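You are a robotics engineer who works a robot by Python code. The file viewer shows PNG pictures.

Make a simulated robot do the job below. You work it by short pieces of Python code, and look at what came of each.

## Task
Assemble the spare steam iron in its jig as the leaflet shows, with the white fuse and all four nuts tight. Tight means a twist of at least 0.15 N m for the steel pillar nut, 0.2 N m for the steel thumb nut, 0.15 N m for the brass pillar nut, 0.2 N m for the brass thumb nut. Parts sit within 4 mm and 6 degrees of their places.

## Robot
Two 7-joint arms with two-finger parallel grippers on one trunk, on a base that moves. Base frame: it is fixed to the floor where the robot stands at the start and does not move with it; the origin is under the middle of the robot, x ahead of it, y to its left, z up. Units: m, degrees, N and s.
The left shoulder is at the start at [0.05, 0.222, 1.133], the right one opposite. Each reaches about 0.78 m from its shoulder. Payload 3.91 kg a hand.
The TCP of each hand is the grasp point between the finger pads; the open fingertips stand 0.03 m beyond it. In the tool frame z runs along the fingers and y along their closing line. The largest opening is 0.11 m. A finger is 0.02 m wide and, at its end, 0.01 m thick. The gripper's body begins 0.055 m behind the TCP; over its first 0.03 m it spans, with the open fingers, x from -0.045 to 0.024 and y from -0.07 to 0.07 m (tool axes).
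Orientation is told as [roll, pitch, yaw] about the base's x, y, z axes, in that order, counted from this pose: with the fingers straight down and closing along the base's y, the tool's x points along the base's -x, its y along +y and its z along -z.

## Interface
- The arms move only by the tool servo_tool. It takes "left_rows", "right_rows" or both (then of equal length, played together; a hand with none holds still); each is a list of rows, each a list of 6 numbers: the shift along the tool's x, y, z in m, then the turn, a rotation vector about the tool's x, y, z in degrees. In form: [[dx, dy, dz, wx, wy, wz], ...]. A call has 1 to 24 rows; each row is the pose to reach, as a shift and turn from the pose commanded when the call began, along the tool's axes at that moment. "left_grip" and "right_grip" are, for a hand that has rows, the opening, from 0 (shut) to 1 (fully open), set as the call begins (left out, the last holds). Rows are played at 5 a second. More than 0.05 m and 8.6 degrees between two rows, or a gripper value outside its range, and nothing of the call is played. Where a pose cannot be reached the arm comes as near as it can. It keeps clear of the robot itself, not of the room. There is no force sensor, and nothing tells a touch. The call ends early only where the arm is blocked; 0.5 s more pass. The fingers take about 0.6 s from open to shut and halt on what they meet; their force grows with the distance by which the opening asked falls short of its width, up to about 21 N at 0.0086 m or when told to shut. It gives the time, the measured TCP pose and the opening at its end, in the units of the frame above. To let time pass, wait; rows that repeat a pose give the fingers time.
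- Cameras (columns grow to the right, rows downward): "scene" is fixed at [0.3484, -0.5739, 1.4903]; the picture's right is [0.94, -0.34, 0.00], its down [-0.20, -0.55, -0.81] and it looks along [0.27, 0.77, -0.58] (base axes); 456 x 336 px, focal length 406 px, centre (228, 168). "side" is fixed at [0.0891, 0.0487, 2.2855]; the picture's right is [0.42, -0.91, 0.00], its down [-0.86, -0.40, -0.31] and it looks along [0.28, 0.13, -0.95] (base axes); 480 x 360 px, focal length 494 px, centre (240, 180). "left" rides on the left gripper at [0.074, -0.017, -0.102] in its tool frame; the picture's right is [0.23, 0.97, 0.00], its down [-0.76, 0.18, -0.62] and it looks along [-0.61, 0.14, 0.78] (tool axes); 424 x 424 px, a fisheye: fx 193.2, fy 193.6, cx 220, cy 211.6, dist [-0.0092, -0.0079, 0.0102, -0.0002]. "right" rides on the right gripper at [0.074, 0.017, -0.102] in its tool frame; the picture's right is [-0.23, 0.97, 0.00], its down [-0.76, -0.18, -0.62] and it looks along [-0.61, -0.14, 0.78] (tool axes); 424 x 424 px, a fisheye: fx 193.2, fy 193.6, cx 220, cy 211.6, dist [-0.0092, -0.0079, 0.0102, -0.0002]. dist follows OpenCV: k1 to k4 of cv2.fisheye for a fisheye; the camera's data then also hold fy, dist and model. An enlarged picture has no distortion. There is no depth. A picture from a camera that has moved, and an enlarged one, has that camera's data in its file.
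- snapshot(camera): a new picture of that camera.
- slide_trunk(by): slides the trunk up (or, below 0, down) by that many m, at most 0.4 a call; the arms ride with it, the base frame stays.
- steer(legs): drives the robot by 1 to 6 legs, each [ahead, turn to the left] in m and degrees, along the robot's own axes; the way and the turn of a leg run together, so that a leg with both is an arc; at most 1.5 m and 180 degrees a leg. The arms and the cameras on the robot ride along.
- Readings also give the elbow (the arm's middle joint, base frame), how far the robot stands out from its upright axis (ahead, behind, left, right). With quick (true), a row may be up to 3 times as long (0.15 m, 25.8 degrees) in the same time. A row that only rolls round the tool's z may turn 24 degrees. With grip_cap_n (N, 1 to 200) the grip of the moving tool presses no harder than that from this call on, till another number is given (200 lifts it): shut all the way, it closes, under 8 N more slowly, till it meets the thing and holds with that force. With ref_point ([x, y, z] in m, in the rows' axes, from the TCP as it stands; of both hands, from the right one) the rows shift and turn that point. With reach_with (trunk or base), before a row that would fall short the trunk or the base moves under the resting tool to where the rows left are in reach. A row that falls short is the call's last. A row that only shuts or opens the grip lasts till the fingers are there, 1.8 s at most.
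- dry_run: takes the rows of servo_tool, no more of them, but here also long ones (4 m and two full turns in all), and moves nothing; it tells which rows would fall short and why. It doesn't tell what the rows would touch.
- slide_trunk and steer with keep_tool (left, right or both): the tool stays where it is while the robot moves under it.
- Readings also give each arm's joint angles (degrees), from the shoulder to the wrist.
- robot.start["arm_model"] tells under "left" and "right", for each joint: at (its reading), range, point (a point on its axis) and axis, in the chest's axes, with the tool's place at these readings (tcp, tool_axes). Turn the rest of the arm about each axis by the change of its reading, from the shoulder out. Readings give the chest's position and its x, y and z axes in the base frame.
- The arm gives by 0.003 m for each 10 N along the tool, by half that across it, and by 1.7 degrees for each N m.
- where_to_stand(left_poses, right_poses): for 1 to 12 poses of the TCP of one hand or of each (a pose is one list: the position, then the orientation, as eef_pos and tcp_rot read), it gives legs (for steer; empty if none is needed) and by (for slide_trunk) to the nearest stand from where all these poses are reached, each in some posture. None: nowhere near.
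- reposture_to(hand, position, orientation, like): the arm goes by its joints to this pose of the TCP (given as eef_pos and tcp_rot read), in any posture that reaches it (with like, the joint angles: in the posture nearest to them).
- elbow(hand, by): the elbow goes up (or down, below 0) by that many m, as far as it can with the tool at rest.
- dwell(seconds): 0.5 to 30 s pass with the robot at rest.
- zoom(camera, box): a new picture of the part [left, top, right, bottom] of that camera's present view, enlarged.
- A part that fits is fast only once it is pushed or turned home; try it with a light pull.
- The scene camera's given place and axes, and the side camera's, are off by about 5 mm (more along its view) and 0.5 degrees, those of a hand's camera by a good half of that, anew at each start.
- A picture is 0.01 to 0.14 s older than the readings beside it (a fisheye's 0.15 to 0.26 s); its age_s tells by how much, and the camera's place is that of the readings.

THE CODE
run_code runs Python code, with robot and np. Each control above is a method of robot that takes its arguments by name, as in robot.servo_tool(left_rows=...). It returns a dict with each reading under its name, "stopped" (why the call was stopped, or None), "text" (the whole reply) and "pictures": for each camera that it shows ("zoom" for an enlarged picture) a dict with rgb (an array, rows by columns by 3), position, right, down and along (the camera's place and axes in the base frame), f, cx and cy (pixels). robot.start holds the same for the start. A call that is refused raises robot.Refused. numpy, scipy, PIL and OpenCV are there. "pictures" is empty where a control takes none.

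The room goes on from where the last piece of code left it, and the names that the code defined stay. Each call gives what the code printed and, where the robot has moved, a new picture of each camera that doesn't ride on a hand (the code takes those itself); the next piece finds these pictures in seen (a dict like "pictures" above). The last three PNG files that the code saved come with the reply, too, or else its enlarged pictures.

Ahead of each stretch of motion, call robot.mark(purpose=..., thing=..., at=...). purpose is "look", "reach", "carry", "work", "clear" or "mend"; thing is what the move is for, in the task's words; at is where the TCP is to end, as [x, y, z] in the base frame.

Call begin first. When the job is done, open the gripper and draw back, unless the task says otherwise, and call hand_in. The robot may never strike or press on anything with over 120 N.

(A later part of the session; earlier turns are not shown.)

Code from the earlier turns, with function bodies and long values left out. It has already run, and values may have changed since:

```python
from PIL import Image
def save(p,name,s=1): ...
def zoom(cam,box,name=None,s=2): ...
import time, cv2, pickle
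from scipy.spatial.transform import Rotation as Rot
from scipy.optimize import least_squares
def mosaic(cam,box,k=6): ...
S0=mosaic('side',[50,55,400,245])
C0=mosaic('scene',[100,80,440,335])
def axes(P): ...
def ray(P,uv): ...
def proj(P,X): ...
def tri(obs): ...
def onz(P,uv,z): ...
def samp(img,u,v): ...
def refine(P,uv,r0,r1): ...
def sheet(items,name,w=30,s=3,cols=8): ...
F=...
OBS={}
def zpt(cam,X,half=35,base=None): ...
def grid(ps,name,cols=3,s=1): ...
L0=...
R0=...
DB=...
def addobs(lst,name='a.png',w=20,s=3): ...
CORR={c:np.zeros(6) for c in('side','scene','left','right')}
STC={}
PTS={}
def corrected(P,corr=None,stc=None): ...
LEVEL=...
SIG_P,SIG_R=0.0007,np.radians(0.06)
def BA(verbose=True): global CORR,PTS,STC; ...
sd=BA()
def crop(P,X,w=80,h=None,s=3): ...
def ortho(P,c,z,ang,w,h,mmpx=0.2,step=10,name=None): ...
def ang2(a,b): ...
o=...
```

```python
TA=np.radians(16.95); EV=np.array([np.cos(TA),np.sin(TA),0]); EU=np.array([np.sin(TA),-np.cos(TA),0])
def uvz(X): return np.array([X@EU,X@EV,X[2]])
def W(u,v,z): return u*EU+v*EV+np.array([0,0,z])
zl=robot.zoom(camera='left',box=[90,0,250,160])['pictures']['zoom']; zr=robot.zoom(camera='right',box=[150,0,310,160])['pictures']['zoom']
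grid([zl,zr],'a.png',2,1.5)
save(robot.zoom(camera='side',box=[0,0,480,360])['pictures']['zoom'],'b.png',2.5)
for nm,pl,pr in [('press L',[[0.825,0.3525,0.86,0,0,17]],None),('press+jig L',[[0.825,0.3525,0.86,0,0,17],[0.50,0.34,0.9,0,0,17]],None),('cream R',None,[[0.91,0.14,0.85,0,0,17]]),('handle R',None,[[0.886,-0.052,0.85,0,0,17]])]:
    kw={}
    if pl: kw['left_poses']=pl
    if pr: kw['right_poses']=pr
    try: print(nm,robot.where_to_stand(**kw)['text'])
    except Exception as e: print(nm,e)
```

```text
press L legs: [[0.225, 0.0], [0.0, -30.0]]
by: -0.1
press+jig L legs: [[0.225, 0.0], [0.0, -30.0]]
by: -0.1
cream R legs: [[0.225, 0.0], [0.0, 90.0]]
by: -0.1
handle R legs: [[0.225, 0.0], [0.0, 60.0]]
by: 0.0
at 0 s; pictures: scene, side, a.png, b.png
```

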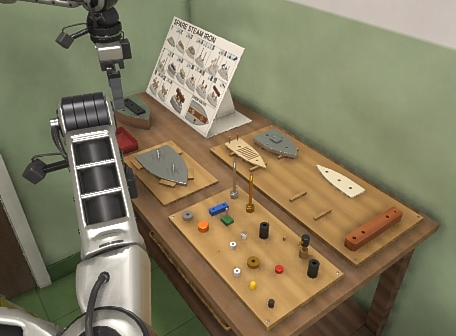

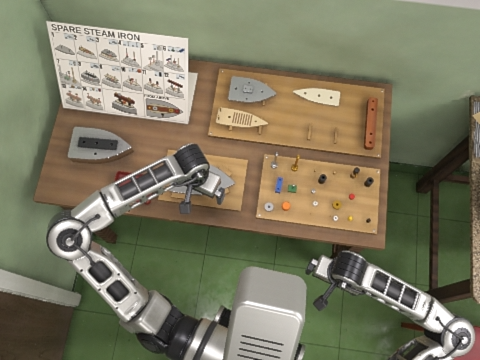

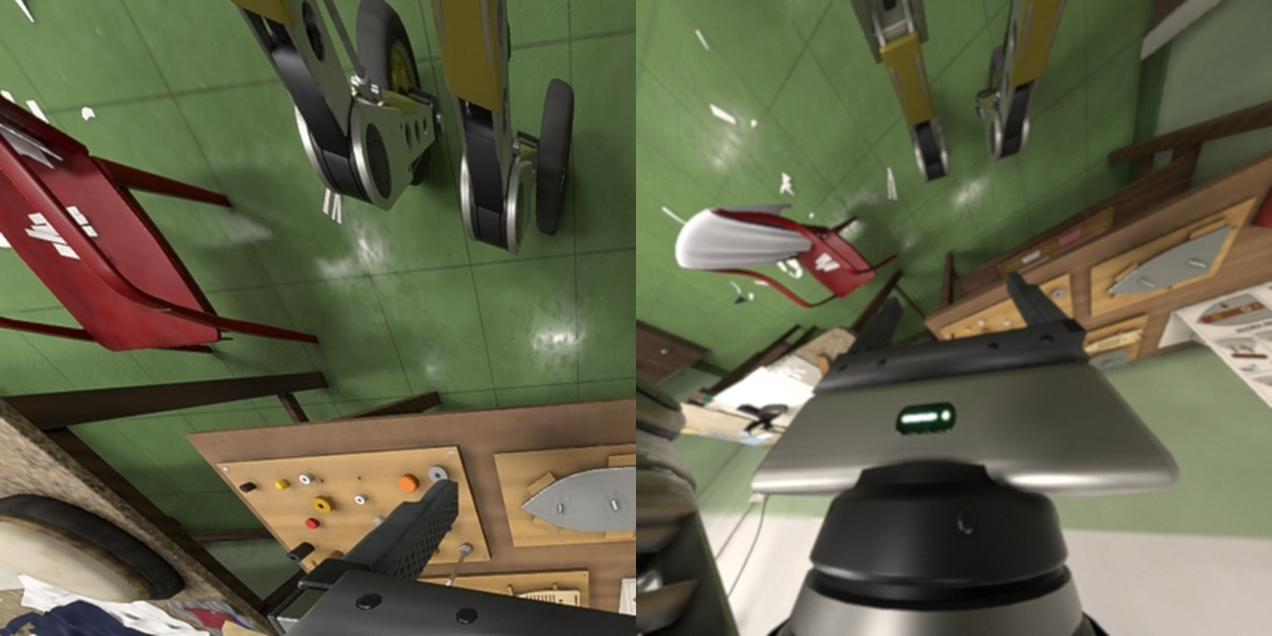

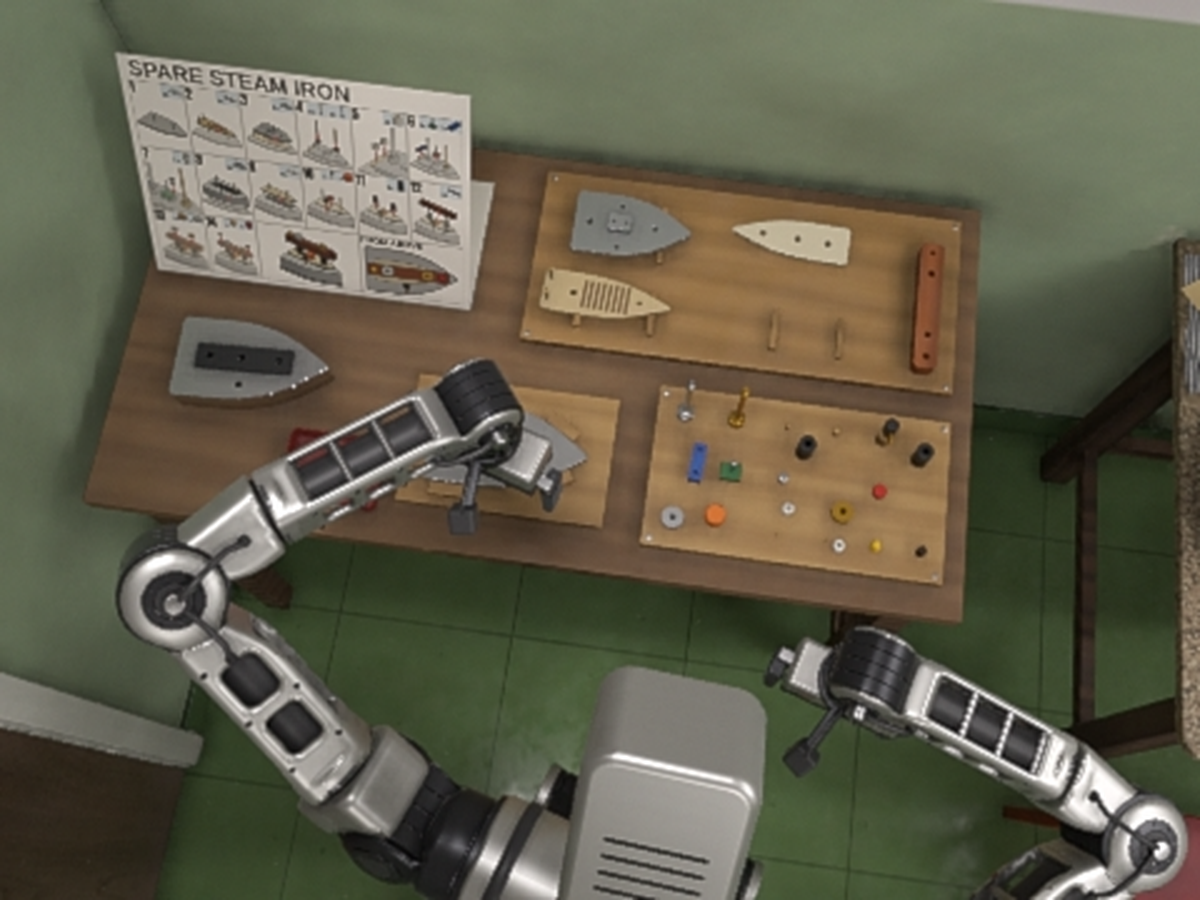

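```python
for p,c in((zl,'left'),(zr,'right')): p['cam']=c
print('Lknee',tri([(corrected(zl),np.array((493,247))/1.5),(corrected(zr),np.array((372,155))/1.5)]))
print('Rknee',tri([(corrected(zl),np.array((358,202))/1.5),(corrected(zr),np.array((299,177))/1.5)]))
print('Lwheel',onz(corrected(zl),np.array((548,234))/1.5,0.1))
Sc=corrected(S0); Cc=corrected(C0)
X=tri([(Sc,np.array((1232,105))/.6),(Cc,np.array((1308,604))/.6)]); print('table far right',X,uvz(X[0]))
zt=X[0][2]
for uv in((1204,696),(400,597)): print('edge',uvz(onz(Sc,np.array(uv)/.6,zt)))
sv=dict(seen['side']); sv['cam']='side'; sv=corrected(sv)
print('table left near',uvz(onz(sv,np.array((85,499))/2.5,zt)),'leaflet',uvz(onz(sv,np.array((471,308))/2.5,zt)),uvz(onz(sv,np.array((158,270))/2.5,zt)))
print('leaflet top',uvz(tri([(sv,np.array((470,96))/2.5),(corrected(dict(seen['scene'],cam='scene')),(245,48))])[0]))
print('leg foot',uvz(onz(sv,np.array((278,605))/2.5,0)),'wall corner',uvz(onz(sv,np.array((180,730))/2.5,0)),'other table',uvz(onz(sv,np.array((1045,475))/2.5,0)),uvz(onz(sv,np.array((1072,750))/2.5,0)))
a=robot.zoom(camera='right',box=[190,80,350,240])['pictures']['zoom']
b=robot.zoom(camera='scene',box=[100,200,300,336])['pictures']['zoom']
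grid([a,b],'a.png',2,1.5)
for k in PTS: print(k,uvz(PTS[k]).round(3),end='; ')
```

```text
Lknee (array([0.18551471, 0.1177773 , 0.45549518]), [np.float64(0.001875967699902539), np.float64(0.00187596769990247)])
Rknee (array([ 0.18198001, -0.12785586,  0.43737275]), [np.float64(0.003814593889552434), np.float64(0.0038145938895523942)])
Lwheel [0.07206585 0.18512894 0.1       ]
table far right (array([ 1.06760301, -0.06932833,  0.79920692]), [np.float64(0.0006155851355387133), np.float64(0.0006155851355388564)]) [0.37756252 1.00101406 0.79920692]
edge [0.37803698 0.43634653 0.79920692]
edge [-0.30673008  0.42651196  0.79920692]
table left near [-0.71199946  0.43828669  0.79920692] leaflet [-0.27998966  0.76285407  0.79920692] [-0.70120335  0.75952086  0.79920692]
leaflet top [-0.27955921  0.90689681  1.06611474]
leg foot [-0.67339707  0.47030954  0.        ] wall corner [-0.79847733  0.22178269  0.        ] other table [0.73959946 0.92533192 0.        ] [0.80094942 0.40990326 0.        ]
A_fl [-0.01   0.674  0.816]; A_fr [0.341 0.674 0.816]; A_nl [-0.01   0.483  0.816]; A_nr [0.341 0.483 0.816]; B_fl [-0.199  0.963  0.815]; B_fr [0.34  0.963 0.815]; B_nl [-0.199  0.732  0.815]; B_nr [0.34  0.732 0.815]; bead1 [0.155 0.54  0.827]; bead2 [0.22  0.502 0.827]; blue1 [0.039 0.599 0.829]; blue2 [0.037 0.569 0.829]; c_f [0.088 0.914 0.822]; c_m [0.135 0.911 0.822]; c_r [0.174 0.91  0.822]; cv_f [-0.497  0.634  0.851]; cv_m [-0.544  0.632  0.851]; cv_r [-0.584  0.631  0.851]; cv_v [-0.542  0.599  0.842]; g1 [0.308 0.906 0.839]; g2 [0.308 0.876 0.839]; g3 [0.308 0.789 0.839]; g4 [0.308 0.759 0.839]; h_f [-0.061  0.786  0.829]; h_r [-0.147  0.79   0.829]; p_f [-0.053  0.892  0.836]; p_far [-0.1    0.919  0.836]; p_near [-0.1    0.859  0.836]; p_r [-0.14   0.892  0.836]; p_t1 [-0.108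  0.892  0.844]; p_t2 [-0.092  0.892  0.844]; sp1 [0.169 0.618 0.85 ]; sp2 [0.312 0.628 0.85 ]; tn_b [0.221 0.544 0.829]; tn_s [0.016 0.509 0.829];
at 0 s; pictures: a.png
```

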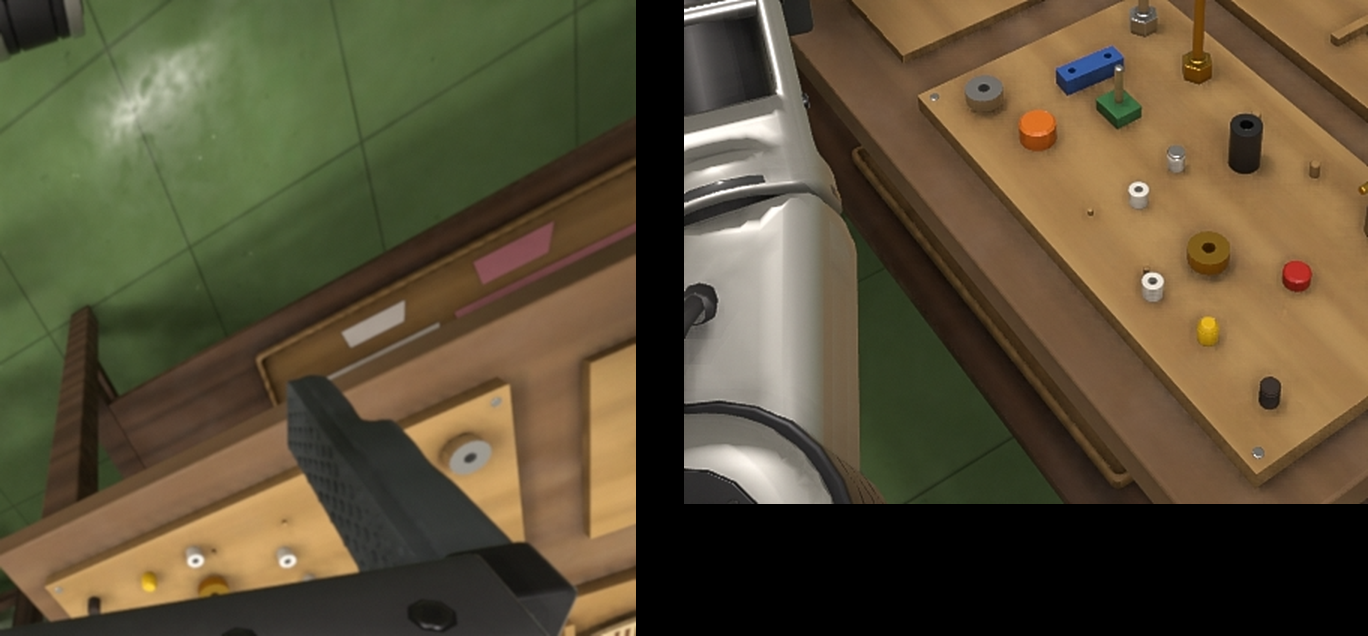

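```python
a['cam']='right'; b['cam']='scene'
X=tri([(corrected(a),np.array((260,358))/1.5),(corrected(b),np.array((1122-684,484))/1.5)]); print('basket',uvz(X[0]),X[1])
Image.fromarray(S0['rgb'][560:1040,1260:1960]).resize((1400,960),Image.BICUBIC).save('a.png')
Image.fromarray(C0['rgb'][430:800,330:1030]).resize((1400,740),Image.BICUBIC).save('b.png')
L0b=[zpt('left',X,28) for X in ([0.51,0.30,0.84],[0.487,0.385,0.84])]
for p in L0b: p['st']='L0'
grid(L0b,'c.png',2,1.5)
```

```text
basket [0.07822556 0.58270844 0.35926389] [np.float64(0.00037366568030405855), np.float64(0.0003736656803039419)]
at 0 s; pictures: a.png, b.png, c.png
```

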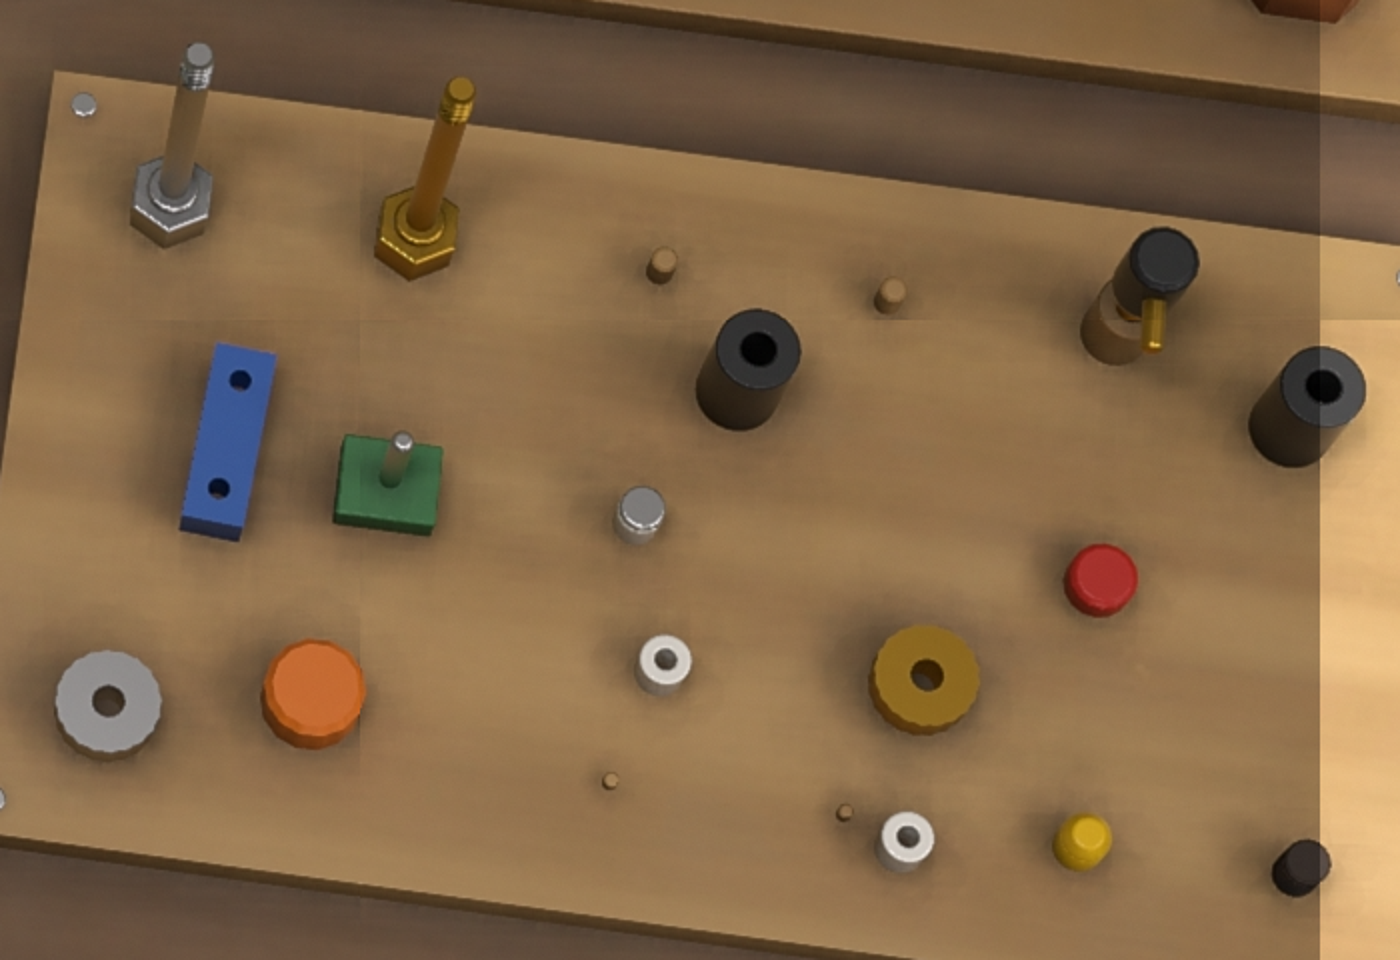

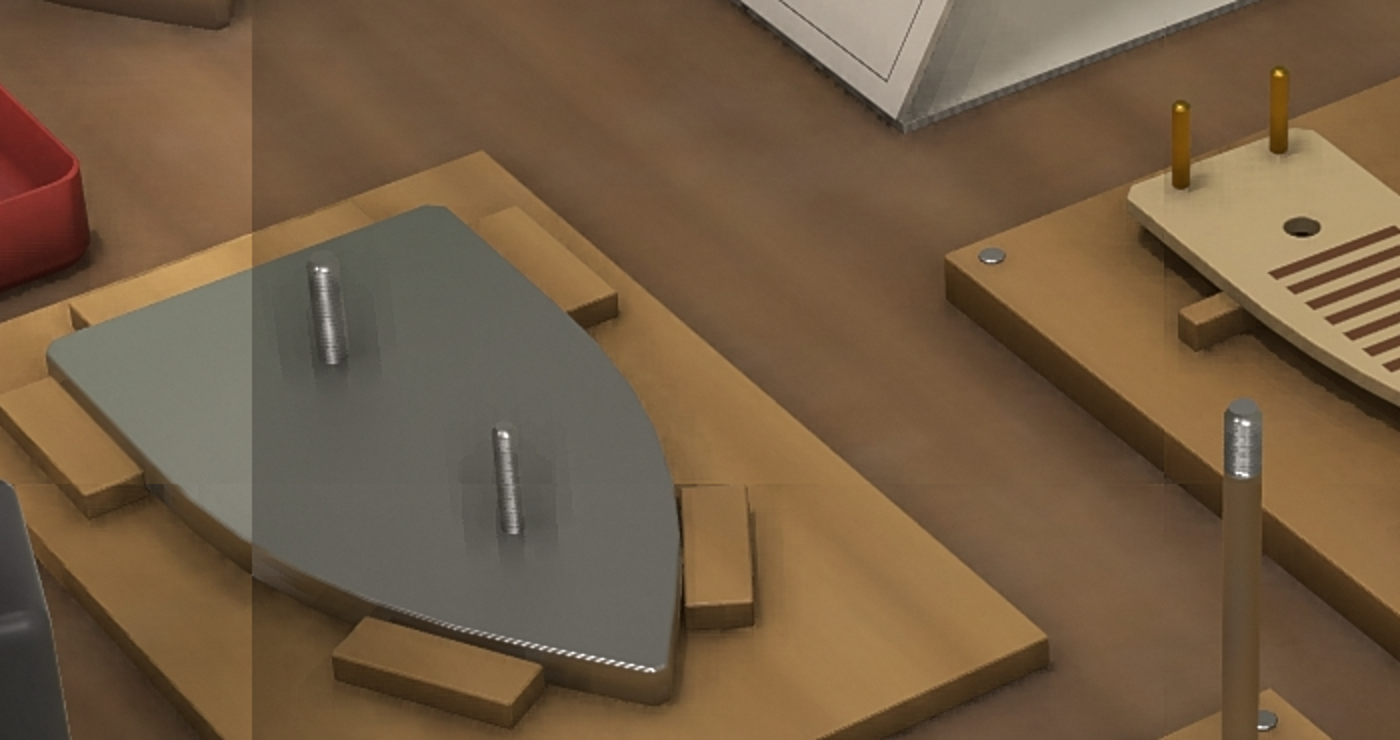

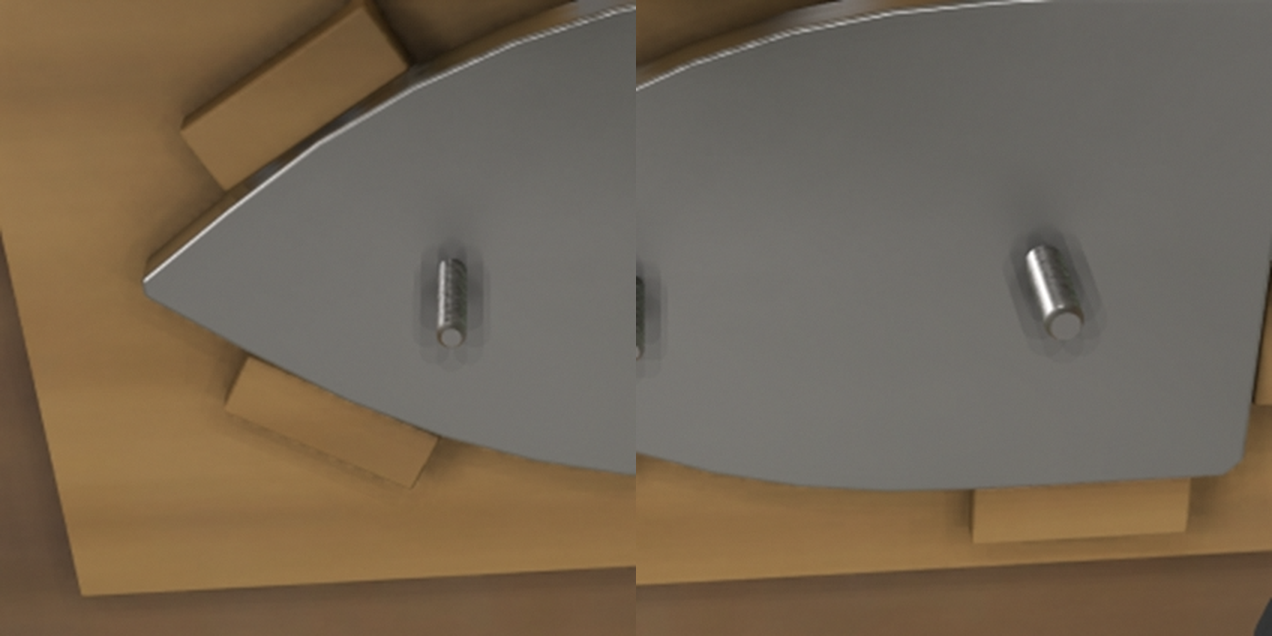

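```python
sA=lambda u,v:np.array((1260+u/2,560+v/2)); cB=lambda u,v:np.array((600+u/2,600+v/2)); cC=lambda u,v:np.array((880+u/2,980+v/2)); cJ=lambda u,v:np.array((330+u/2,430+v/2))
new={'pil_s':(sA(199,55),cB(703,68)),'pil_b':(sA(460.5,89.5),cB(905,222)),'thermo':(sA(402.5,440),cB(613,627)),'dial':(sA(315,688),cB(329,817)),'fuse':(sA(643,507),cB(816,920)),
'red':(sA(1103,577),cC(679,585)),'yellow':(sA(1089,833),cC(369,764)),'dark':(sA(1307,862),cC(586,983)),'valve':(sA(1165,260),cC(998,209)),'nozzle':(sA(1153,345),cC(906,300))}
for k,(s_,c_) in new.items(): DB+=[(S0,k,s_,1.0),(C0,k,c_,1.0)]
DB+=[(C0,'st_r',cJ(324,257),1.0),(C0,'st_f',cJ(503,427),1.0),(L0b[0],'st_f',np.array((450.5,337))/1.5,0.7),(L0b[1],'st_r',np.array((1065.5-636,325))/1.5,0.7)]
LEVEL.append(['st_r','st_f'])
sd=BA(False)
Sc=corrected(S0); Cc=corrected(C0)
for k in list(new)+['st_r','st_f']: print(k,PTS[k].round(4),uvz(PTS[k]).round(4))
print(ang2(PTS['st_r'],PTS['st_f']),np.linalg.norm(PTS['st_r']-PTS['st_f']))
def zon(P,uv,xy):
    """height at which the ray passes the vertical line through xy"""
    d=ray(P,uv); t=(np.array(xy[:2])-P['position'][:2])@d[:2]/(d[:2]@d[:2]); return (P['position']+t*d)[2]
def T2(s_,c_): X,r=tri([(Sc,s_),(Cc,c_)]); return X.round(4),round(r[0]*1000,2)
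print('hex top near corner',T2(sA(165,231),cB(705,472)),'bottom',T2(sA(163,246),cB(705,520)))
print('brass hex',T2(sA(412,263),cB(896,637)),T2(sA(409,280),cB(895,687)))
print('thread low',zon(Cc,cB(703,128),PTS['pil_s']))
print('stud base',zon(Cc,cJ(332,357),PTS['st_r']),zon(Cc,cJ(513,529),PTS['st_f']))
print('thermo top',T2(sA(432,523),cB(612,809)),'shaft base',zon(Cc,cB(615,748),PTS['thermo']))
print('sole nose',tri([(Cc,cJ(664,669)),(corrected(L0b[0]),np.array((144,289))/1.5)]))
print('board corner',T2(sA(55,70),cB(731,348)))
```

```text
pil_s [0.6245 0.1736 0.9253] [0.016  0.6479 0.9253]
pil_b [0.6433 0.1118 0.9255] [0.0806 0.6479 0.9255]
thermo [0.5768 0.0916 0.8582] [0.0805 0.5784 0.8582]
dial [0.5166 0.0868 0.8308] [0.0676 0.5195 0.8308]
fuse [0.5956 0.0295 0.8311] [0.1454 0.5783 0.8311]
red [ 0.6303 -0.0846  0.8244] [0.2647 0.5783 0.8244]
yellow [ 0.5641 -0.105   0.8284] [0.2649 0.509  0.8284]
dark [ 0.5798 -0.1572  0.8303] [0.3194 0.5088 0.8303]
valve [ 0.6965 -0.0646  0.8746] [0.2649 0.6474 0.8746]
nozzle [ 0.6771 -0.0705  0.8649] [0.2649 0.6271 0.8649]
st_r [0.4755 0.4058 0.8499] [-0.2496  0.5732  0.8499]
st_f [0.5008 0.3231 0.8499] [-0.1631  0.5733  0.8499]
-72.9990693121261 0.08649360884998306
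hex top near corner (array([0.6211, 0.1716, 0.8199]), np.float64(4.12)) bottom (array([0.6215, 0.1715, 0.8066]), np.float64(3.82))
brass hex (array([0.6402, 0.1093, 0.8198]), np.float64(4.02)) (array([0.6403, 0.1087, 0.8066]), np.float64(3.92))
thread low 0.9103925765615353
stud base 0.821348574292567 0.8209934900105502
thermo top (array([0.5712, 0.077 , 0.8246]), np.float64(0.2)) shaft base 0.8263387709889731
sole nose (array([0.52036926, 0.26179201, 0.820076  ]), [np.float64(0.0002503462586574668), np.float64(0.0002503462586575598)])
board corner (array([0.6477, 0.2168, 0.8152]), np.float64(0.0))
at 0 s; pictures: none, as the robot has not moved
```

```python
print('L cover low',tri([(corrected(zl),np.array((481,108))/1.5),(corrected(zr),np.array((386,85))/1.5)]))
print('R cover low',tri([(corrected(zl),np.array((266,18))/1.5),(corrected(zr),np.array((281,122))/1.5)]))
def ony(P,uv,y): d=ray(P,uv); return P['position']+d*(y-P['position'][1])/d[1]
for uv in((281,122),(264,38),(256,2)): print(ony(corrected(zr),np.array(uv)/1.5,-0.125), ray(corrected(zr),np.array(uv)/1.5))
R0m=np.diag([-1.,1,-1])
def Rrpy(rpy): return Rot.from_euler('xyz',rpy,degrees=True).as_matrix()@R0m
def rpyR(R): return Rot.from_matrix(R@R0m.T).as_euler('xyz',degrees=True)
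r=robot.dry_run(left_rows=[[-0.3,0,0.2,0,0,0]]); print(r['text']); print([k for k in r])
r=robot.dry_run(left_rows=[[-0.1,0,0.2,0,0,-107]]); print(r['text'])
print(robot.snapshot(camera='left').keys())
a=robot.zoom(camera='right',box=[160,0,300,80])['pictures']['zoom']; save(a,'a.png',2)
zoom('side',[215,255,335,345],'b.png',2)
zoom('scene',[0,0,200,147],'c.png',2.5)
```

```text
L cover low (array([0.08969603, 0.11806808, 0.56758005]), [np.float64(0.002066251374147648), np.float64(0.0020662513741476476)])
R cover low (array([ 0.08793555, -0.13156068,  0.57044014]), [np.float64(0.00029912191037201666), np.float64(0.000299121910371938)])
[ 0.10846254 -0.125       0.64174039] [-0.27173524 -0.08853198 -0.95829121]
[-0.01616089 -0.125       0.57516974] [-0.42139692 -0.07390147 -0.90386017]
[-0.05562383 -0.125       0.56626996] [-0.46455291 -0.07107775 -0.88268825]
left hand would fall short: row 1 (row 1: joint 1, 2 at its end (1 is at the shoulder); short by 0.141 m and 0.0 degrees; no clear posture reaches the last pose from here; it does with the base 0.1 m ahead and 0.0 to the left; with reach_with the robot looks for a place from which the rows are in reach)
['stopped', 'text', 'left hand would fall short', 'pictures']
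every row is in reach
dict_keys(['stopped', 'text', 'taken', 'pictures'])
at 0 s; pictures: scene, side, a.png, b.png, c.png
```

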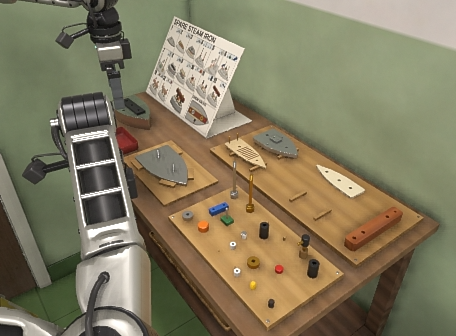

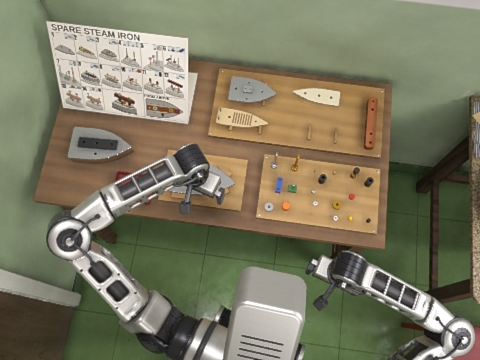

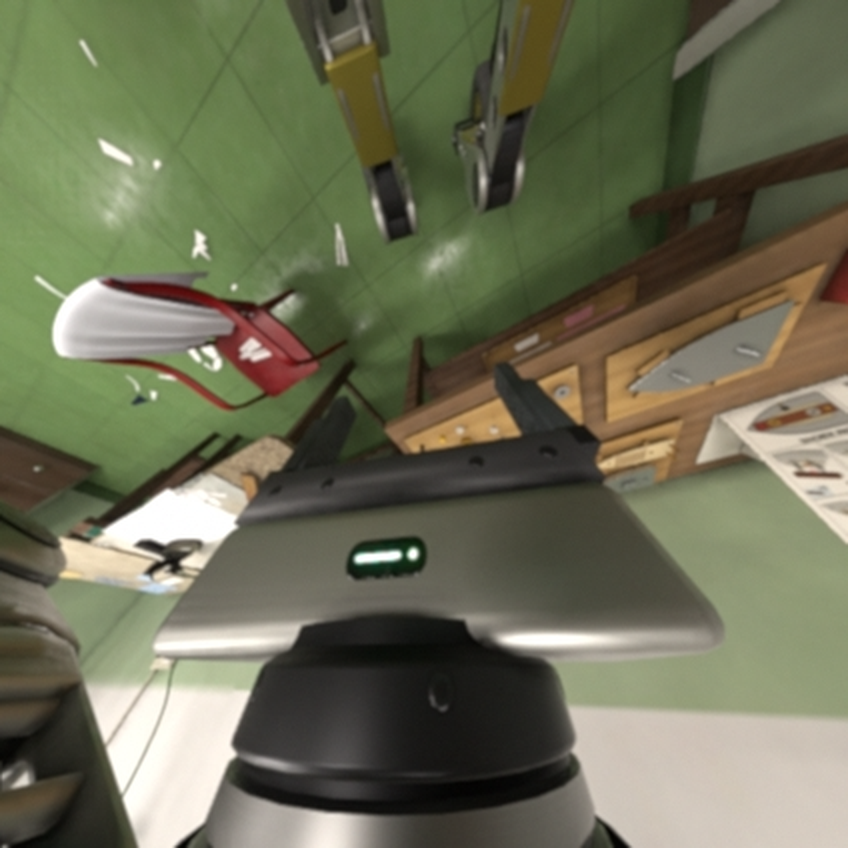

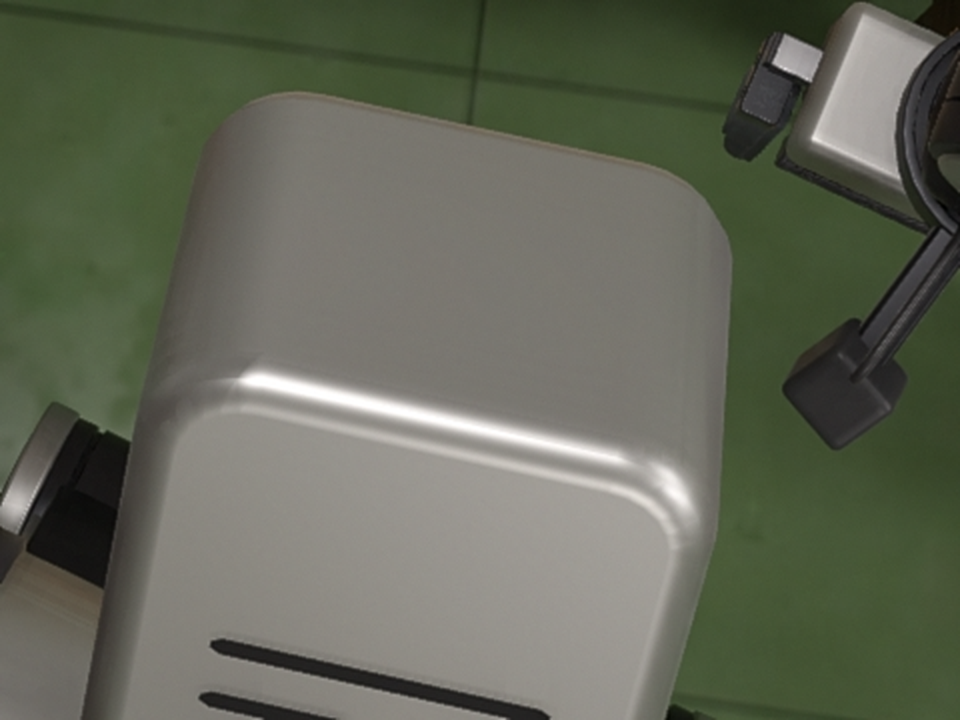

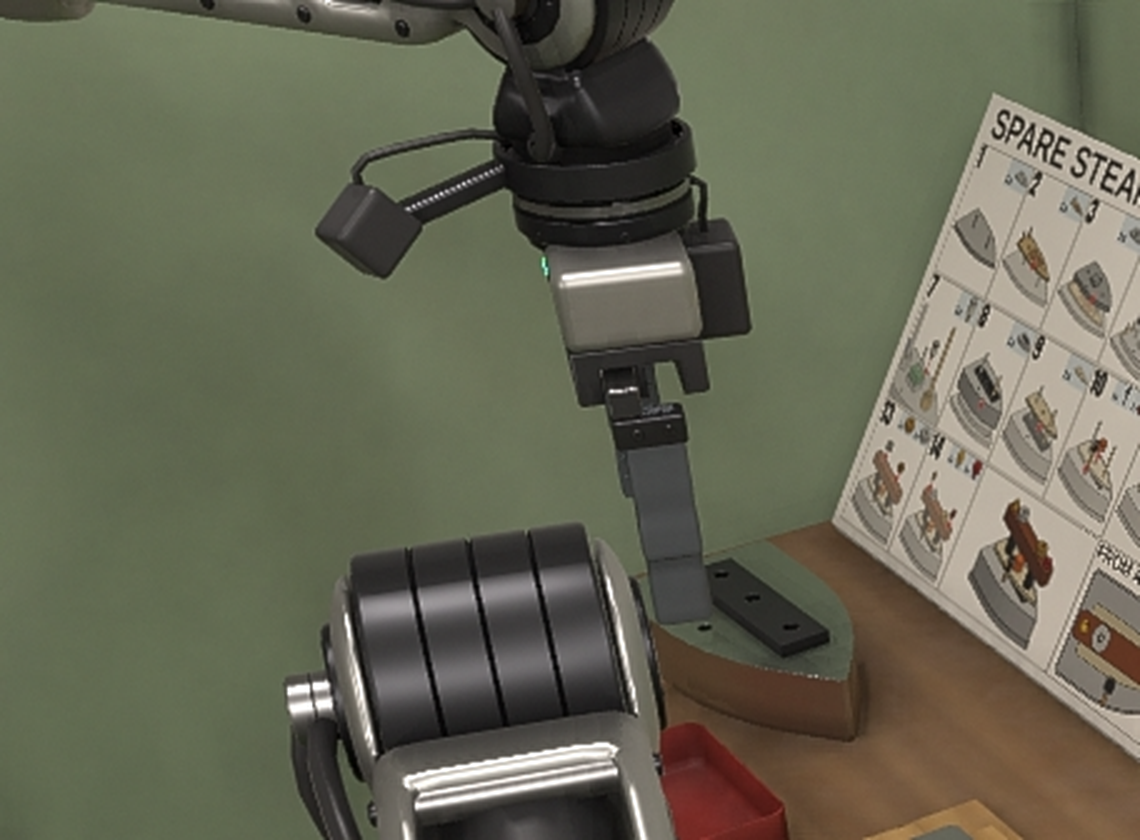

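```python
AM=robot.start['arm_model']
def fk(h,q,elb=False):
    m=AM[h]; R=np.eye(3); t=np.zeros(3); pts=[]; ax=[]
    for i in range(7):
        p=np.array(m['point'][i]); a=np.array(m['axis'][i]); a=a/np.linalg.norm(a)
        pts.append(R@p+t); ax.append(R@a)
        Ri=Rot.from_rotvec(a*np.radians(q[i]-m['at'][i])).as_matrix(); t=R@(p-Ri@p)+t; R=R@Ri
    P=R@np.array(m['tcp'])+t; A=R@np.array(m['tool_axes']).T
    return (P,A,np.array(pts),np.array(ax)) if elb else (P,A)
def ik(h,P,A,q0,wq=0.002,qp=None):
    rg=np.array(AM[h]['range']); qp=np.array(q0 if qp is None else qp,float)
    def f(q):
        p,a=fk(h,q); return np.r_[(p-P)*1000,np.degrees(Rot.from_matrix(a@A.T).as_rotvec())*3,(q-qp)*wq]
    s=least_squares(f,np.clip(q0,rg[:,0]+1.1,rg[:,1]-1.1),bounds=(rg[:,0]+1,rg[:,1]-1),max_nfev=100)
    return s.x,np.linalg.norm(s.fun[:6])
for h in('left','right'):
    for j4 in(2,10,20,30,45,120,130,144):
        q=list(AM[h]['at']); q[3]=j4; _,_,pts,_=fk(h,q,True); print(h,j4,np.linalg.norm(pts[5]-pts[1]).round(3),end='; ')
    print()
def toChest(P,A,uc,vc,hd,zc=1.133):
    Rz=Rot.from_euler('z',hd,degrees=True).as_matrix(); return Rz.T@(P-W(uc,vc,zc)),Rz.T@A
T={'jig_r':(-0.2496,0.573,0.87),'jig_f':(-0.163,0.573,0.87),'jig_top':(-0.25,0.573,1.0),'jig_top2':(-0.163,0.573,1.08),'heater':(-0.115,0.788,0.85),'press':(-0.108,0.892,0.855),'cream':(0.14,0.911,0.847),'handle':(0.308,0.832,0.855),'cover':(-0.54,0.632,0.873),
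'tn_s':(0.016,0.509,0.85),'bead2':(0.22,0.502,0.85),'yellow':(0.265,0.509,0.85),'red':(0.265,0.578,0.85),'valve':(0.265,0.647,0.89),'sp2':(0.312,0.628,0.87),'sp1':(0.169,0.618,0.87)}
for st in[(0.0,0.31,17),(-0.03,0.30,17)]:
    print(st)
    for k,x in T.items():
        s=k+': '
        for h,q0 in(('left',[100,40,60,90,70,90,0]),('right',[100,40,-60,90,-70,90,0])):
            P,A=toChest(W(*x),Rrpy([0,0,107 if h=='left' else -73]),*st); q,e=ik(h,P,A,q0)
            s+=f'{h} {np.round(q).astype(int)} {e:.0f} | '
        print(s)
```

```text
left 2 0.586; left 10 0.587; left 20 0.584; left 30 0.576; left 45 0.556; left 120 0.328; left 130 0.284; left 144 0.219; 
right 2 0.586; right 10 0.587; right 20 0.584; right 30 0.576; right 45 0.556; right 120 0.328; right 130 0.284; right 144 0.219; 
(0.0, 0.31, 17)
jig_r: left [125 -22 146 141  97  49 165] 36 | right [  71  -22  -90   79 -109   84   10] 37 | 
jig_f: left [123 -22 146 143  99  63 162] 95 | right [ 82 -17 -98  89 -97  84  17] 0 | 
jig_top: left [ 95 -22  83 143  77 114 148] 102 | right [104 -22 -90  80 -77  78  12] 38 | 
jig_top2: left [165 -22 145 143  63  66 171] 131 | right [111 -16 -80  84 -70  95  13] 0 | 
heater: left [109 -22 146 100 105  63 171] 136 | right [ 80 -14 -94  47 -96  82 -28] 0 | 
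press: left [104 -22 146  83 112  52 171] 145 | right [ 80 -22 -90  18 -97  75 -49] 32 | 
cream: left [ 60 -22 146   3 141   9 171] 227 | right [ 80  11 -89  39 -95  82 -61] 0 | 
handle: left [ 55 -22 146   3 131  39 171] 309 | right [ 78  47 -87  75 -97  82 -61] 0 | 
cover: left [ 91   4 104  95  90  76 171] 0 | right [  63  -22  -90   69 -121   42    2] 249 | 
tn_s: left [100 -22 146 143 103  91 149] 227 | right [  73   14 -101  133 -112   91   31] 0 | 
bead2: left [ 92 -22 146 143 101 107 141] 400 | right [ 106   59 -140  143 -104   63   -8] 39 | 
yellow: left [ 92 -22 146 143 100 108 141] 441 | right [ 112   79 -144  143 -106   69  -26] 31 | 
red: left [ 33 -22 146   3 127  62 171] 357 | right [  69   78  -92  139 -110   79  -26] 0 | 
valve: left [  79  -22  -90   68 -102   79    0] 47 | right [ 76  70 -86 128 -99  86 -33] 0 | 
sp2: left [  73  -22  -90   70 -109   72    2] 79 | right [  72   80  -87  128 -102   80  -41] 0 | 
sp1: left [ 76 -22 146  63 108  94 171] 348 | right [  75   53  -91  132 -105   87  -10] 0 | 
(-0.03, 0.3, 17)
jig_r: left [125 -22 146 139  95  54 168] 57 | right [  72  -22  -90   78 -108   89   10] 17 | 
jig_f: left [121 -22 146 140  97  68 164] 117 | right [ 82 -11 -98  95 -98  85  17] 0 | 
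jig_top: left [151 -22 146 143  73  52 171] 77 | right [104 -22 -90  79 -76  83  11] 17 | 
jig_top2: left [164 -22 146 143  66  69 171] 144 | right [112 -10 -82  90 -68  93  12] 0 | 
heater: left [106 -22 146  96 105  66 171] 154 | right [ 80  -9 -94  53 -96  82 -28] 0 | 
press: left [101 -22 146  78 113  52 171] 159 | right [ 80 -22 -90  13 -96  76 -54] 27 | 
cream: left [ 60 -22 146   3 140  13 171] 233 | right [ 80  12 -89  34 -95  81 -67] 0 | 
handle: left [ 56 -22 146   3 130  40 171] 324 | right [ 78  48 -87  70 -96  82 -68] 0 | 
cover: left [ 94  -1 107 100  90  73 171] 3 | right [  65  -22  -90   68 -118   45    1] 225 | 
tn_s: left [100 -22 146 143 103  94 148] 251 | right [  72   21 -100  136 -113   91   26] 0 | 
bead2: left [ 93 -22 146 143 100 108 141] 427 | right [ 110   72 -142  143 -106   67  -20] 31 | 
yellow: left [ 93 -22 146 143  99 109 141] 468 | right [ 118   92 -146  143 -109   75  -37] 18 | 
red: left [  66  -22  -90   75 -115   76    6] 67 | right [  69   83  -91  136 -108   77  -34] 0 | 
valve: left [  78  -22  -90   67 -103   73   -1] 68 | right [ 75  74 -85 124 -98  85 -40] 0 | 
sp2: left [-65 -22 -55 117 163  10 171] 406 | right [  72   83  -87  124 -100   79  -48] 0 | 
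sp1: left [ 41 -22 146   3 128  58 171] 343 | right [  74   59  -90  131 -105   86  -17] 0 |
at 0 s; pictures: none, as the robot has not moved
```

```python
Q0=[90,30,-80,90,-90,85,0]
T={'jig_rr':(-0.29,0.573,0.88),'jig_f':(-0.163,0.573,0.87),'jig_ff':(-0.133,0.573,0.97),'jig_top':(-0.25,0.573,1.08),'heater':(-0.115,0.788,0.85),'press':(-0.108,0.892,0.855),'cream':(0.14,0.911,0.847),'handle':(0.308,0.832,0.855),'cover':(-0.54,0.632,0.873),
'tn_s':(0.016,0.509,0.85),'pil_b':(0.08,0.648,0.88),'fuse':(0.145,0.578,0.85),'bead1':(0.155,0.54,0.85),'bead2':(0.22,0.502,0.85),'yellow':(0.265,0.509,0.85),'red':(0.265,0.578,0.85),'valve':(0.265,0.647,0.89),'sp2':(0.312,0.628,0.87),'sp1':(0.169,0.618,0.87)}
def rep(st):
    print(st)
    for k,x in T.items():
        s='  %-8s'%k
        for h in('left','right'):
            P,A=toChest(W(*x),Rrpy([0,0,st[2]+(40 if h=='right' else -40)]),*st); q,e=ik(h,P,A,Q0)
            s+=(f'{np.round(q).astype(int)}' if e<1 else f'   -- {e:.0f}').ljust(40)
        print(s)
for st in[(-0.13,0.31,17),(-0.10,0.28,30),(-0.06,0.27,40),(0.03,0.29,5)]: rep(st)
```

```text
(-0.13, 0.31, 17)
  jig_rr  [  88   52 -105  142 -104   81 -129]    [  85  -16  -98   90  -95   84 -113]    
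  jig_f   [  87   20 -103  128 -102   80 -111]    [  86    7 -102  117  -99   81 -109]    
  jig_ff  [  90   15  -84  125  -87   95 -110]    [  90   14  -84  124  -87   95 -110]    
  jig_top [  90   34  -56  132  -66  114 -117]    [ 102  -10  -73   95  -76  103 -112]    
  heater  [  82    6  -96   72  -96   81 -154]    [  82   12  -96   77  -96   80 -155]    
  press      -- 21                                   -- 18                                
  cream      -- 123                                  -- 54                                
  handle     -- 204                                  -- 72                                
  cover      -- 41                                   -- 148                               
  tn_s    [  73  -17  -99  100 -106   89 -102]       -- 23                                
  pil_b      -- 10                                [  85   59  -99  128 -100   81 -151]    
  fuse       -- 54                                [  78   80 -102  139 -110   76 -158]    
  bead1      -- 63                                   -- 8                                 
  bead2      -- 111                                  -- 8                                 
  yellow     -- 142                               [ -20  135  -41  138 -105   17 -171]    
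  red        -- 137                                  -- 10                                
  valve      -- 138                                  -- 37                                
  sp2        -- 172                                  -- 35                                
  sp1        -- 69                                [  80   80  -96  131 -102   79 -167]    
(-0.1, 0.28, 30)
  jig_rr  [  87   41 -100  126  -99   81 -134]    [  85   -7  -97   89  -95   84 -123]    
  jig_f   [  86   14 -101  116  -99   81 -117]    [  87   16 -102  117  -99   80 -118]    
  jig_ff  [  90    9  -85  114  -88   94 -115]    [  90   23  -84  124  -87   95 -118]    
  jig_top [  92   27  -63  118  -74  113 -125]    [  98   -2  -72   94  -80  107 -121]    
  heater  [  80  -14  -94   43  -95   82 -162]    [  82   24  -96   80  -96   80 -163]    
  press      -- 52                                   -- 31                                
  cream      -- 174                                  -- 65                                
  handle     -- 250                                  -- 86                                
  cover      -- 31                                   -- 119                               
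  tn_s    [  78  -21 -101   95 -102   84 -102]       -- 29                                
  pil_b      -- 42                                [  83   71  -97  131 -101   81 -159]    
  fuse       -- 77                                [  86   91 -112  143 -112   74 -165]    
  bead1      -- 82                                   -- 22                                
  bead2      -- 125                                  -- 22                                
  yellow     -- 156                               [  -5  132  -62  143 -119   18 -171]    
  red        -- 161                               [ -32  146  -42  133 -163   -2 -109]    
  valve      -- 170                                  -- 32                                
  sp2        -- 202                                  -- 8                                 
  sp1        -- 97                                [ -18  115  -12  136  -95   52 -171]    
(-0.06, 0.27, 40)
  jig_rr  [  86   34  -98  115  -97   82 -138]    [  85   -2  -96   87  -95   84 -131]    
  jig_f   [  86   11 -100  109  -98   81 -121]    [  86   20 -101  116  -99   80 -123]    
  jig_ff  [  91    6  -85  108  -88   94 -118]    [  89   27  -84  124  -87   95 -123]    
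  jig_top [  94   23  -68  109  -78  111 -131]    [  98    3  -73   93  -81  107 -128]    
  heater     -- 14                                [  82   32  -96   84  -96   79 -168]    
  press      -- 79                                   -- 37                                
  cream      -- 199                                  -- 68                                
  handle     -- 269                                  -- 98                                
  cover      -- 36                                   -- 107                               
  tn_s    [  77  -21 -101   96 -103   86 -101]       -- 32                                
  pil_b      -- 54                                [  81   78  -96  136 -102   81 -161]    
  fuse       -- 83                                   -- 17                                
  bead1      -- 84                                   -- 40                                
  bead2      -- 122                                  -- 41                                
  yellow     -- 152                                  -- 18                                
  red        -- 163                               [ -24  141  -53  139 -163    4 -119]    
  valve      -- 179                                  -- 25                                
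  sp2        -- 208                               [ -26  145  -55  126 -163  -12 -119]    
  sp1        -- 106                               [  -6  118  -30  141  -99   47 -171]    
(0.03, 0.29, 5)
  jig_rr     -- 2                                    -- 126                               
  jig_f      -- 15                                   -- 39                                
  jig_ff     -- 20                                   -- 20                                
  jig_top [  93   95  -56  139  -60  114 -170]       -- 96                                
  heater     -- 2                                    -- 54                                
  press      -- 38                                   -- 99                                
  cream      -- 44                                   -- 48                                
  handle     -- 59                                   -- 30                                
  cover   [ -37  135  -55   89 -163  -36 -120]       -- 323                               
  tn_s    [  82   23 -108  138 -111   82 -102]    [  82   -2 -104  118 -103   81  -98]    
  pil_b   [  86   21  -98  109  -97   82 -131]    [  86   11  -97  101  -96   83 -129]    
  fuse    [  84    5 -103  105  -99   79 -118]    [  86   25 -106  122 -102   77 -122]    
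  bead1   [  84    0 -104  108 -100   79 -111]    [  86   28 -108  130 -106   77 -116]    
  bead2   [  80  -14 -101   95 -100   82 -109]    [  88   45 -113  141 -111   76 -121]    
  yellow  [  80  -21 -100   82  -99   82 -115]    [  87   57 -112  141 -110   76 -133]    
  red     [  81  -17 -100   74  -96   81 -127]    [  86   50 -106  126 -104   76 -142]    
  valve   [  84  -15  -94   65  -94   85 -140]    [  86   44  -95  113  -96   83 -151]    
  sp2        -- 13                                [  85   53  -99  115  -98   80 -157]    
  sp1     [  85    3  -98   95  -96   82 -127]    [  86   29 -101  116  -99   80 -132]
at 0 s; pictures: none, as the robot has not moved
```

```python
def rep(st):
    print(st)
    for k,x in T.items():
        s='  %-8s'%k
        for h in('left','right'):
            P,A=toChest(W(*x),Rrpy([0,0,st[2]+(-90 if h=='right' else 90)]),*st); q,e=ik(h,P,A,Q0)
            s+=(f'{np.round(q).astype(int)}' if e<1 else f'   -- {e:.0f}').ljust(40)
        print(s)
for st in[(-0.06,0.31,17),(-0.10,0.29,30),(-0.06,0.29,37),(0.03,0.30,17)]: rep(st)
```

```text
(-0.06, 0.31, 17)
  jig_rr     -- 1                                    -- 25                                
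  jig_f   [  78   38  -97  136 -107   87    9]    [  80   -5  -97  103 -101   87   19]    
  jig_ff  [ 92  31 -85 135 -85  93  15]           [ 93   0 -87 111 -86  92  21]           
  jig_top [104  57 -70 136 -61 106  -5]           [109 -22 -78  77 -74  98  12]           
  heater  [ 80  19 -93  82 -98  82 -26]           [ 80  -1 -93  64 -98  83 -24]           
  press   [ 81   1 -90  38 -96  83 -52]              -- 11                                
  cream      -- 86                                [ 80  19 -89  43 -95  81 -66]           
  handle     -- 154                               [ 79  52 -89  70 -94  80 -71]           
  cover   [ 78  95 -93 107 -93  76 -78]              -- 201                               
  tn_s    [  75   -5 -100  116 -107   88   32]    [  73   28 -102  142 -115   90   26]    
  pil_b   [ 82 -11 -94  82 -97  86   4]           [  81   45  -94  125 -101   85  -10]    
  fuse       -- 7                                 [  75   63  -99  140 -112   81  -11]    
  bead1      -- 17                                   -- 15                                
  bead2      -- 65                                   -- 32                                
  yellow     -- 94                                   -- 14                                
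  red        -- 88                                [  73   89  -97  136 -107   74  -41]    
  valve      -- 88                                [ 80  80 -90 124 -97  82 -45]           
  sp2        -- 121                               [ 77  88 -93 123 -99  77 -54]           
  sp1        -- 22                                [  78   66  -95  134 -104   82  -22]    
(-0.1, 0.29, 30)
  jig_rr  [  81   42  -94  128 -102   86   -4]    [ 82  -7 -95  91 -98  86   8]           
  jig_f   [  80   15  -96  118 -103   87   13]    [  80   16  -96  119 -103   87   13]    
  jig_ff  [ 92   9 -87 116 -86  92  17]           [ 92  22 -86 126 -86  93  14]           
  jig_top [103  32 -74 121 -69 103   3]           [104  -1 -77  96 -74 101   9]           
  heater  [ 79 -12 -93  48 -97  83 -29]           [ 80  25 -93  83 -98  82 -31]           
  press      -- 44                                [ 81  13 -90  47 -95  82 -56]           
  cream      -- 168                               [ 78  45 -88  58 -94  80 -77]           
  handle     -- 246                               [ 76  73 -89  73 -90  77 -90]           
  cover   [ 80  67 -90  99 -96  81 -57]              -- 118                               
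  tn_s    [  76  -21 -101   97 -104   86   30]       -- 34                                
  pil_b      -- 40                                [  79   72  -93  134 -102   83  -28]    
  fuse       -- 76                                   -- 7                                 
  bead1      -- 82                                   -- 28                                
  bead2      -- 125                                  -- 27                                
  yellow     -- 156                                  -- 2                                 
  red        -- 160                               [  70  114  -99  134 -104   65  -68]    
  valve      -- 168                               [ 79 105 -92 124 -95  78 -70]           
  sp2        -- 200                               [ 77 111 -96 121 -95  72 -80]           
  sp1        -- 96                                [  75   94  -94  138 -104   77  -45]    
(-0.06, 0.29, 37)
  jig_rr  [  81   41  -94  122 -101   86   -8]    [ 82  -6 -94  86 -98  86   3]           
  jig_f   [  80   16  -96  116 -102   87   11]    [  80   16  -96  116 -102   87   11]    
  jig_ff  [ 92  10 -87 115 -86  93  15]           [ 92  22 -86 124 -86  93  13]           
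  jig_top [102  31 -75 116 -71 104  -1]           [104   0 -78  92 -76 101   5]           
  heater  [ 79 -17 -93  41 -97  83 -31]           [ 80  29 -93  85 -98  82 -33]           
  press      -- 56                                [ 81  19 -90  53 -95  82 -56]           
  cream      -- 175                               [ 78  54 -89  68 -94  79 -76]           
  handle     -- 248                               [ 76  83 -91  84 -90  75 -89]           
  cover   [ 80  56 -89  86 -95  82 -60]              -- 118                               
  tn_s    [  76  -19 -101  101 -105   87   32]       -- 34                                
  pil_b      -- 39                                [  78   74  -93  138 -103   83  -26]    
  fuse       -- 71                                   -- 24                                
  bead1      -- 74                                   -- 46                                
  bead2      -- 114                                  -- 48                                
  yellow     -- 143                                  -- 25                                
  red        -- 152                               [  66  121 -101  141 -108   61  -66]    
  valve      -- 165                               [ 78 113 -93 132 -96  76 -70]           
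  sp2        -- 195                               [ 75 120 -97 129 -97  69 -81]           
  sp1        -- 93                                   -- 2                                 
(0.03, 0.3, 17)
  jig_rr  [  77   89  -93  137 -102   79  -41]       -- 85                                
  jig_f   [  78   61  -96  140 -107   84   -9]    [ 79 -22 -96  79 -99  86  12]           
  jig_ff  [ 90  53 -83 141 -84  94  -2]           [ 93 -16 -87  89 -87  92  15]           
  jig_top [101  76 -67 133 -64 111 -27]              -- 56                                
  heater  [ 80  32 -93  86 -98  81 -35]              -- 6                                 
  press   [ 81  14 -90  45 -95  82 -58]              -- 50                                
  cream      -- 50                                [ 80   1 -88  26 -95  81 -66]           
  handle     -- 99                                [ 80  43 -90  74 -95  81 -59]           
  cover   [ 79  93 -92  87 -89  76 -96]              -- 274                               
  tn_s    [  74   14 -101  131 -111   89   29]    [  75    8 -101  127 -110   89   30]    
  pil_b   [ 82   7 -94 100 -98  86   3]           [  82   26  -94  115 -100   86   -1]    
  fuse    [  78   -7  -98   97 -103   85   16]    [  76   41  -99  133 -110   85    4]    
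  bead1   [  77  -11  -99  100 -104   86   22]    [  75   43 -100  141 -113   86   10]    
  bead2      -- 5                                    -- 30                                
  yellow     -- 33                                   -- 28                                
  red        -- 26                                [  75   70  -98  138 -110   80  -19]    
  valve      -- 27                                [ 81  64 -91 126 -99  85 -27]           
  sp2        -- 58                                [  78   74  -93  128 -102   81  -35]    
  sp1     [ 81 -11 -95  86 -99  86   7]           [  80   46  -95  129 -104   85   -6]
at 0 s; pictures: none, as the robot has not moved
```

```python
LOG=[]
def show(r,hs=('right',)):
    print('t',r['time'],'stopped',r['stopped'],'base',r['robot x, y, heading'],'chest',r['chest position'])
    for h in hs: print(' ',h,r[h+'_eef_pos'],r[h+'_tcp_rot'],'gap',r[h+'_finger_gap'],'q',r[h+'_joint angles'])
    LOG.append({k:v for k,v in r.items() if k!='pictures'})
robot.mark(purpose='reach',thing='heating element',at=[0.502,0.314,1.05])
r=robot.steer(legs=[[0.03,42.5],[0.228,0]]); print(r['text']); show(r,('left','right'))
pr=robot.snapshot(camera='right')['pictures']['right']; pl=robot.snapshot(camera='left')['pictures']['left']
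print(pr['position'],axes(pr)); print(pl['position'],axes(pl))
grid([pr,pl],'a.png',2,1.6)
```

```text
time: 4.0
left_eef_pos: [0.2742, 0.646, 1.1095]
left_tcp_rot: [0.0, -0.1, 42.9]
left_finger_gap: 0.1103
left_joint angles: [-22.7, 127.7, 35.8, 106.8, -55.0, 87.0, -145.1]
left_elbow: [-0.0108, 0.5917, 1.3041]
right_eef_pos: [0.5016, 0.3183, 1.0499]
right_tcp_rot: [-0.1, 0.1, 42.8]
right_finger_gap: 0.1101
right_joint angles: [88.5, 32.1, -65.6, 121.1, -78.4, 110.7, -89.1]
right_elbow: [0.6681, 0.1116, 1.1359]
trunk travel left (down, up): [-0.375, 0.107]
robot x, y, heading: [0.1972, 0.1678, 42.7]
stands out: [0.432, 0.293, 0.525, 0.432]
chest position: [0.197, 0.1655, 1.1328]
chest axes: [[0.7338, 0.6794, -0.0004], [-0.6794, 0.7338, 0.0], [0.0003, 0.0002, 1.0]]
t 4.0 stopped None base [0.1972, 0.1678, 42.7] chest [0.197, 0.1655, 1.1328]
  left [0.2742, 0.646, 1.1095] [0.0, -0.1, 42.9] gap 0.1103 q [-22.7, 127.7, 35.8, 106.8, -55.0, 87.0, -145.1]
  right [0.5016, 0.3183, 1.0499] [-0.1, 0.1, 42.8] gap 0.1101 q [88.5, 32.1, -65.6, 121.1, -78.4, 110.7, -89.1]
[0.4357 0.2788 1.1527] [[-4.944e-01  8.692e-01 -2.000e-04]
 [ 6.810e-01  3.874e-01  6.214e-01]
 [ 5.403e-01  3.071e-01 -7.835e-01]]
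[0.2316 0.5831 1.2122] [[-8.292e-01  5.591e-01  5.000e-04]
 [ 4.375e-01  6.483e-01  6.232e-01]
 [ 3.480e-01  5.168e-01 -7.821e-01]]
at 4 s; pictures: scene, side, a.png
```

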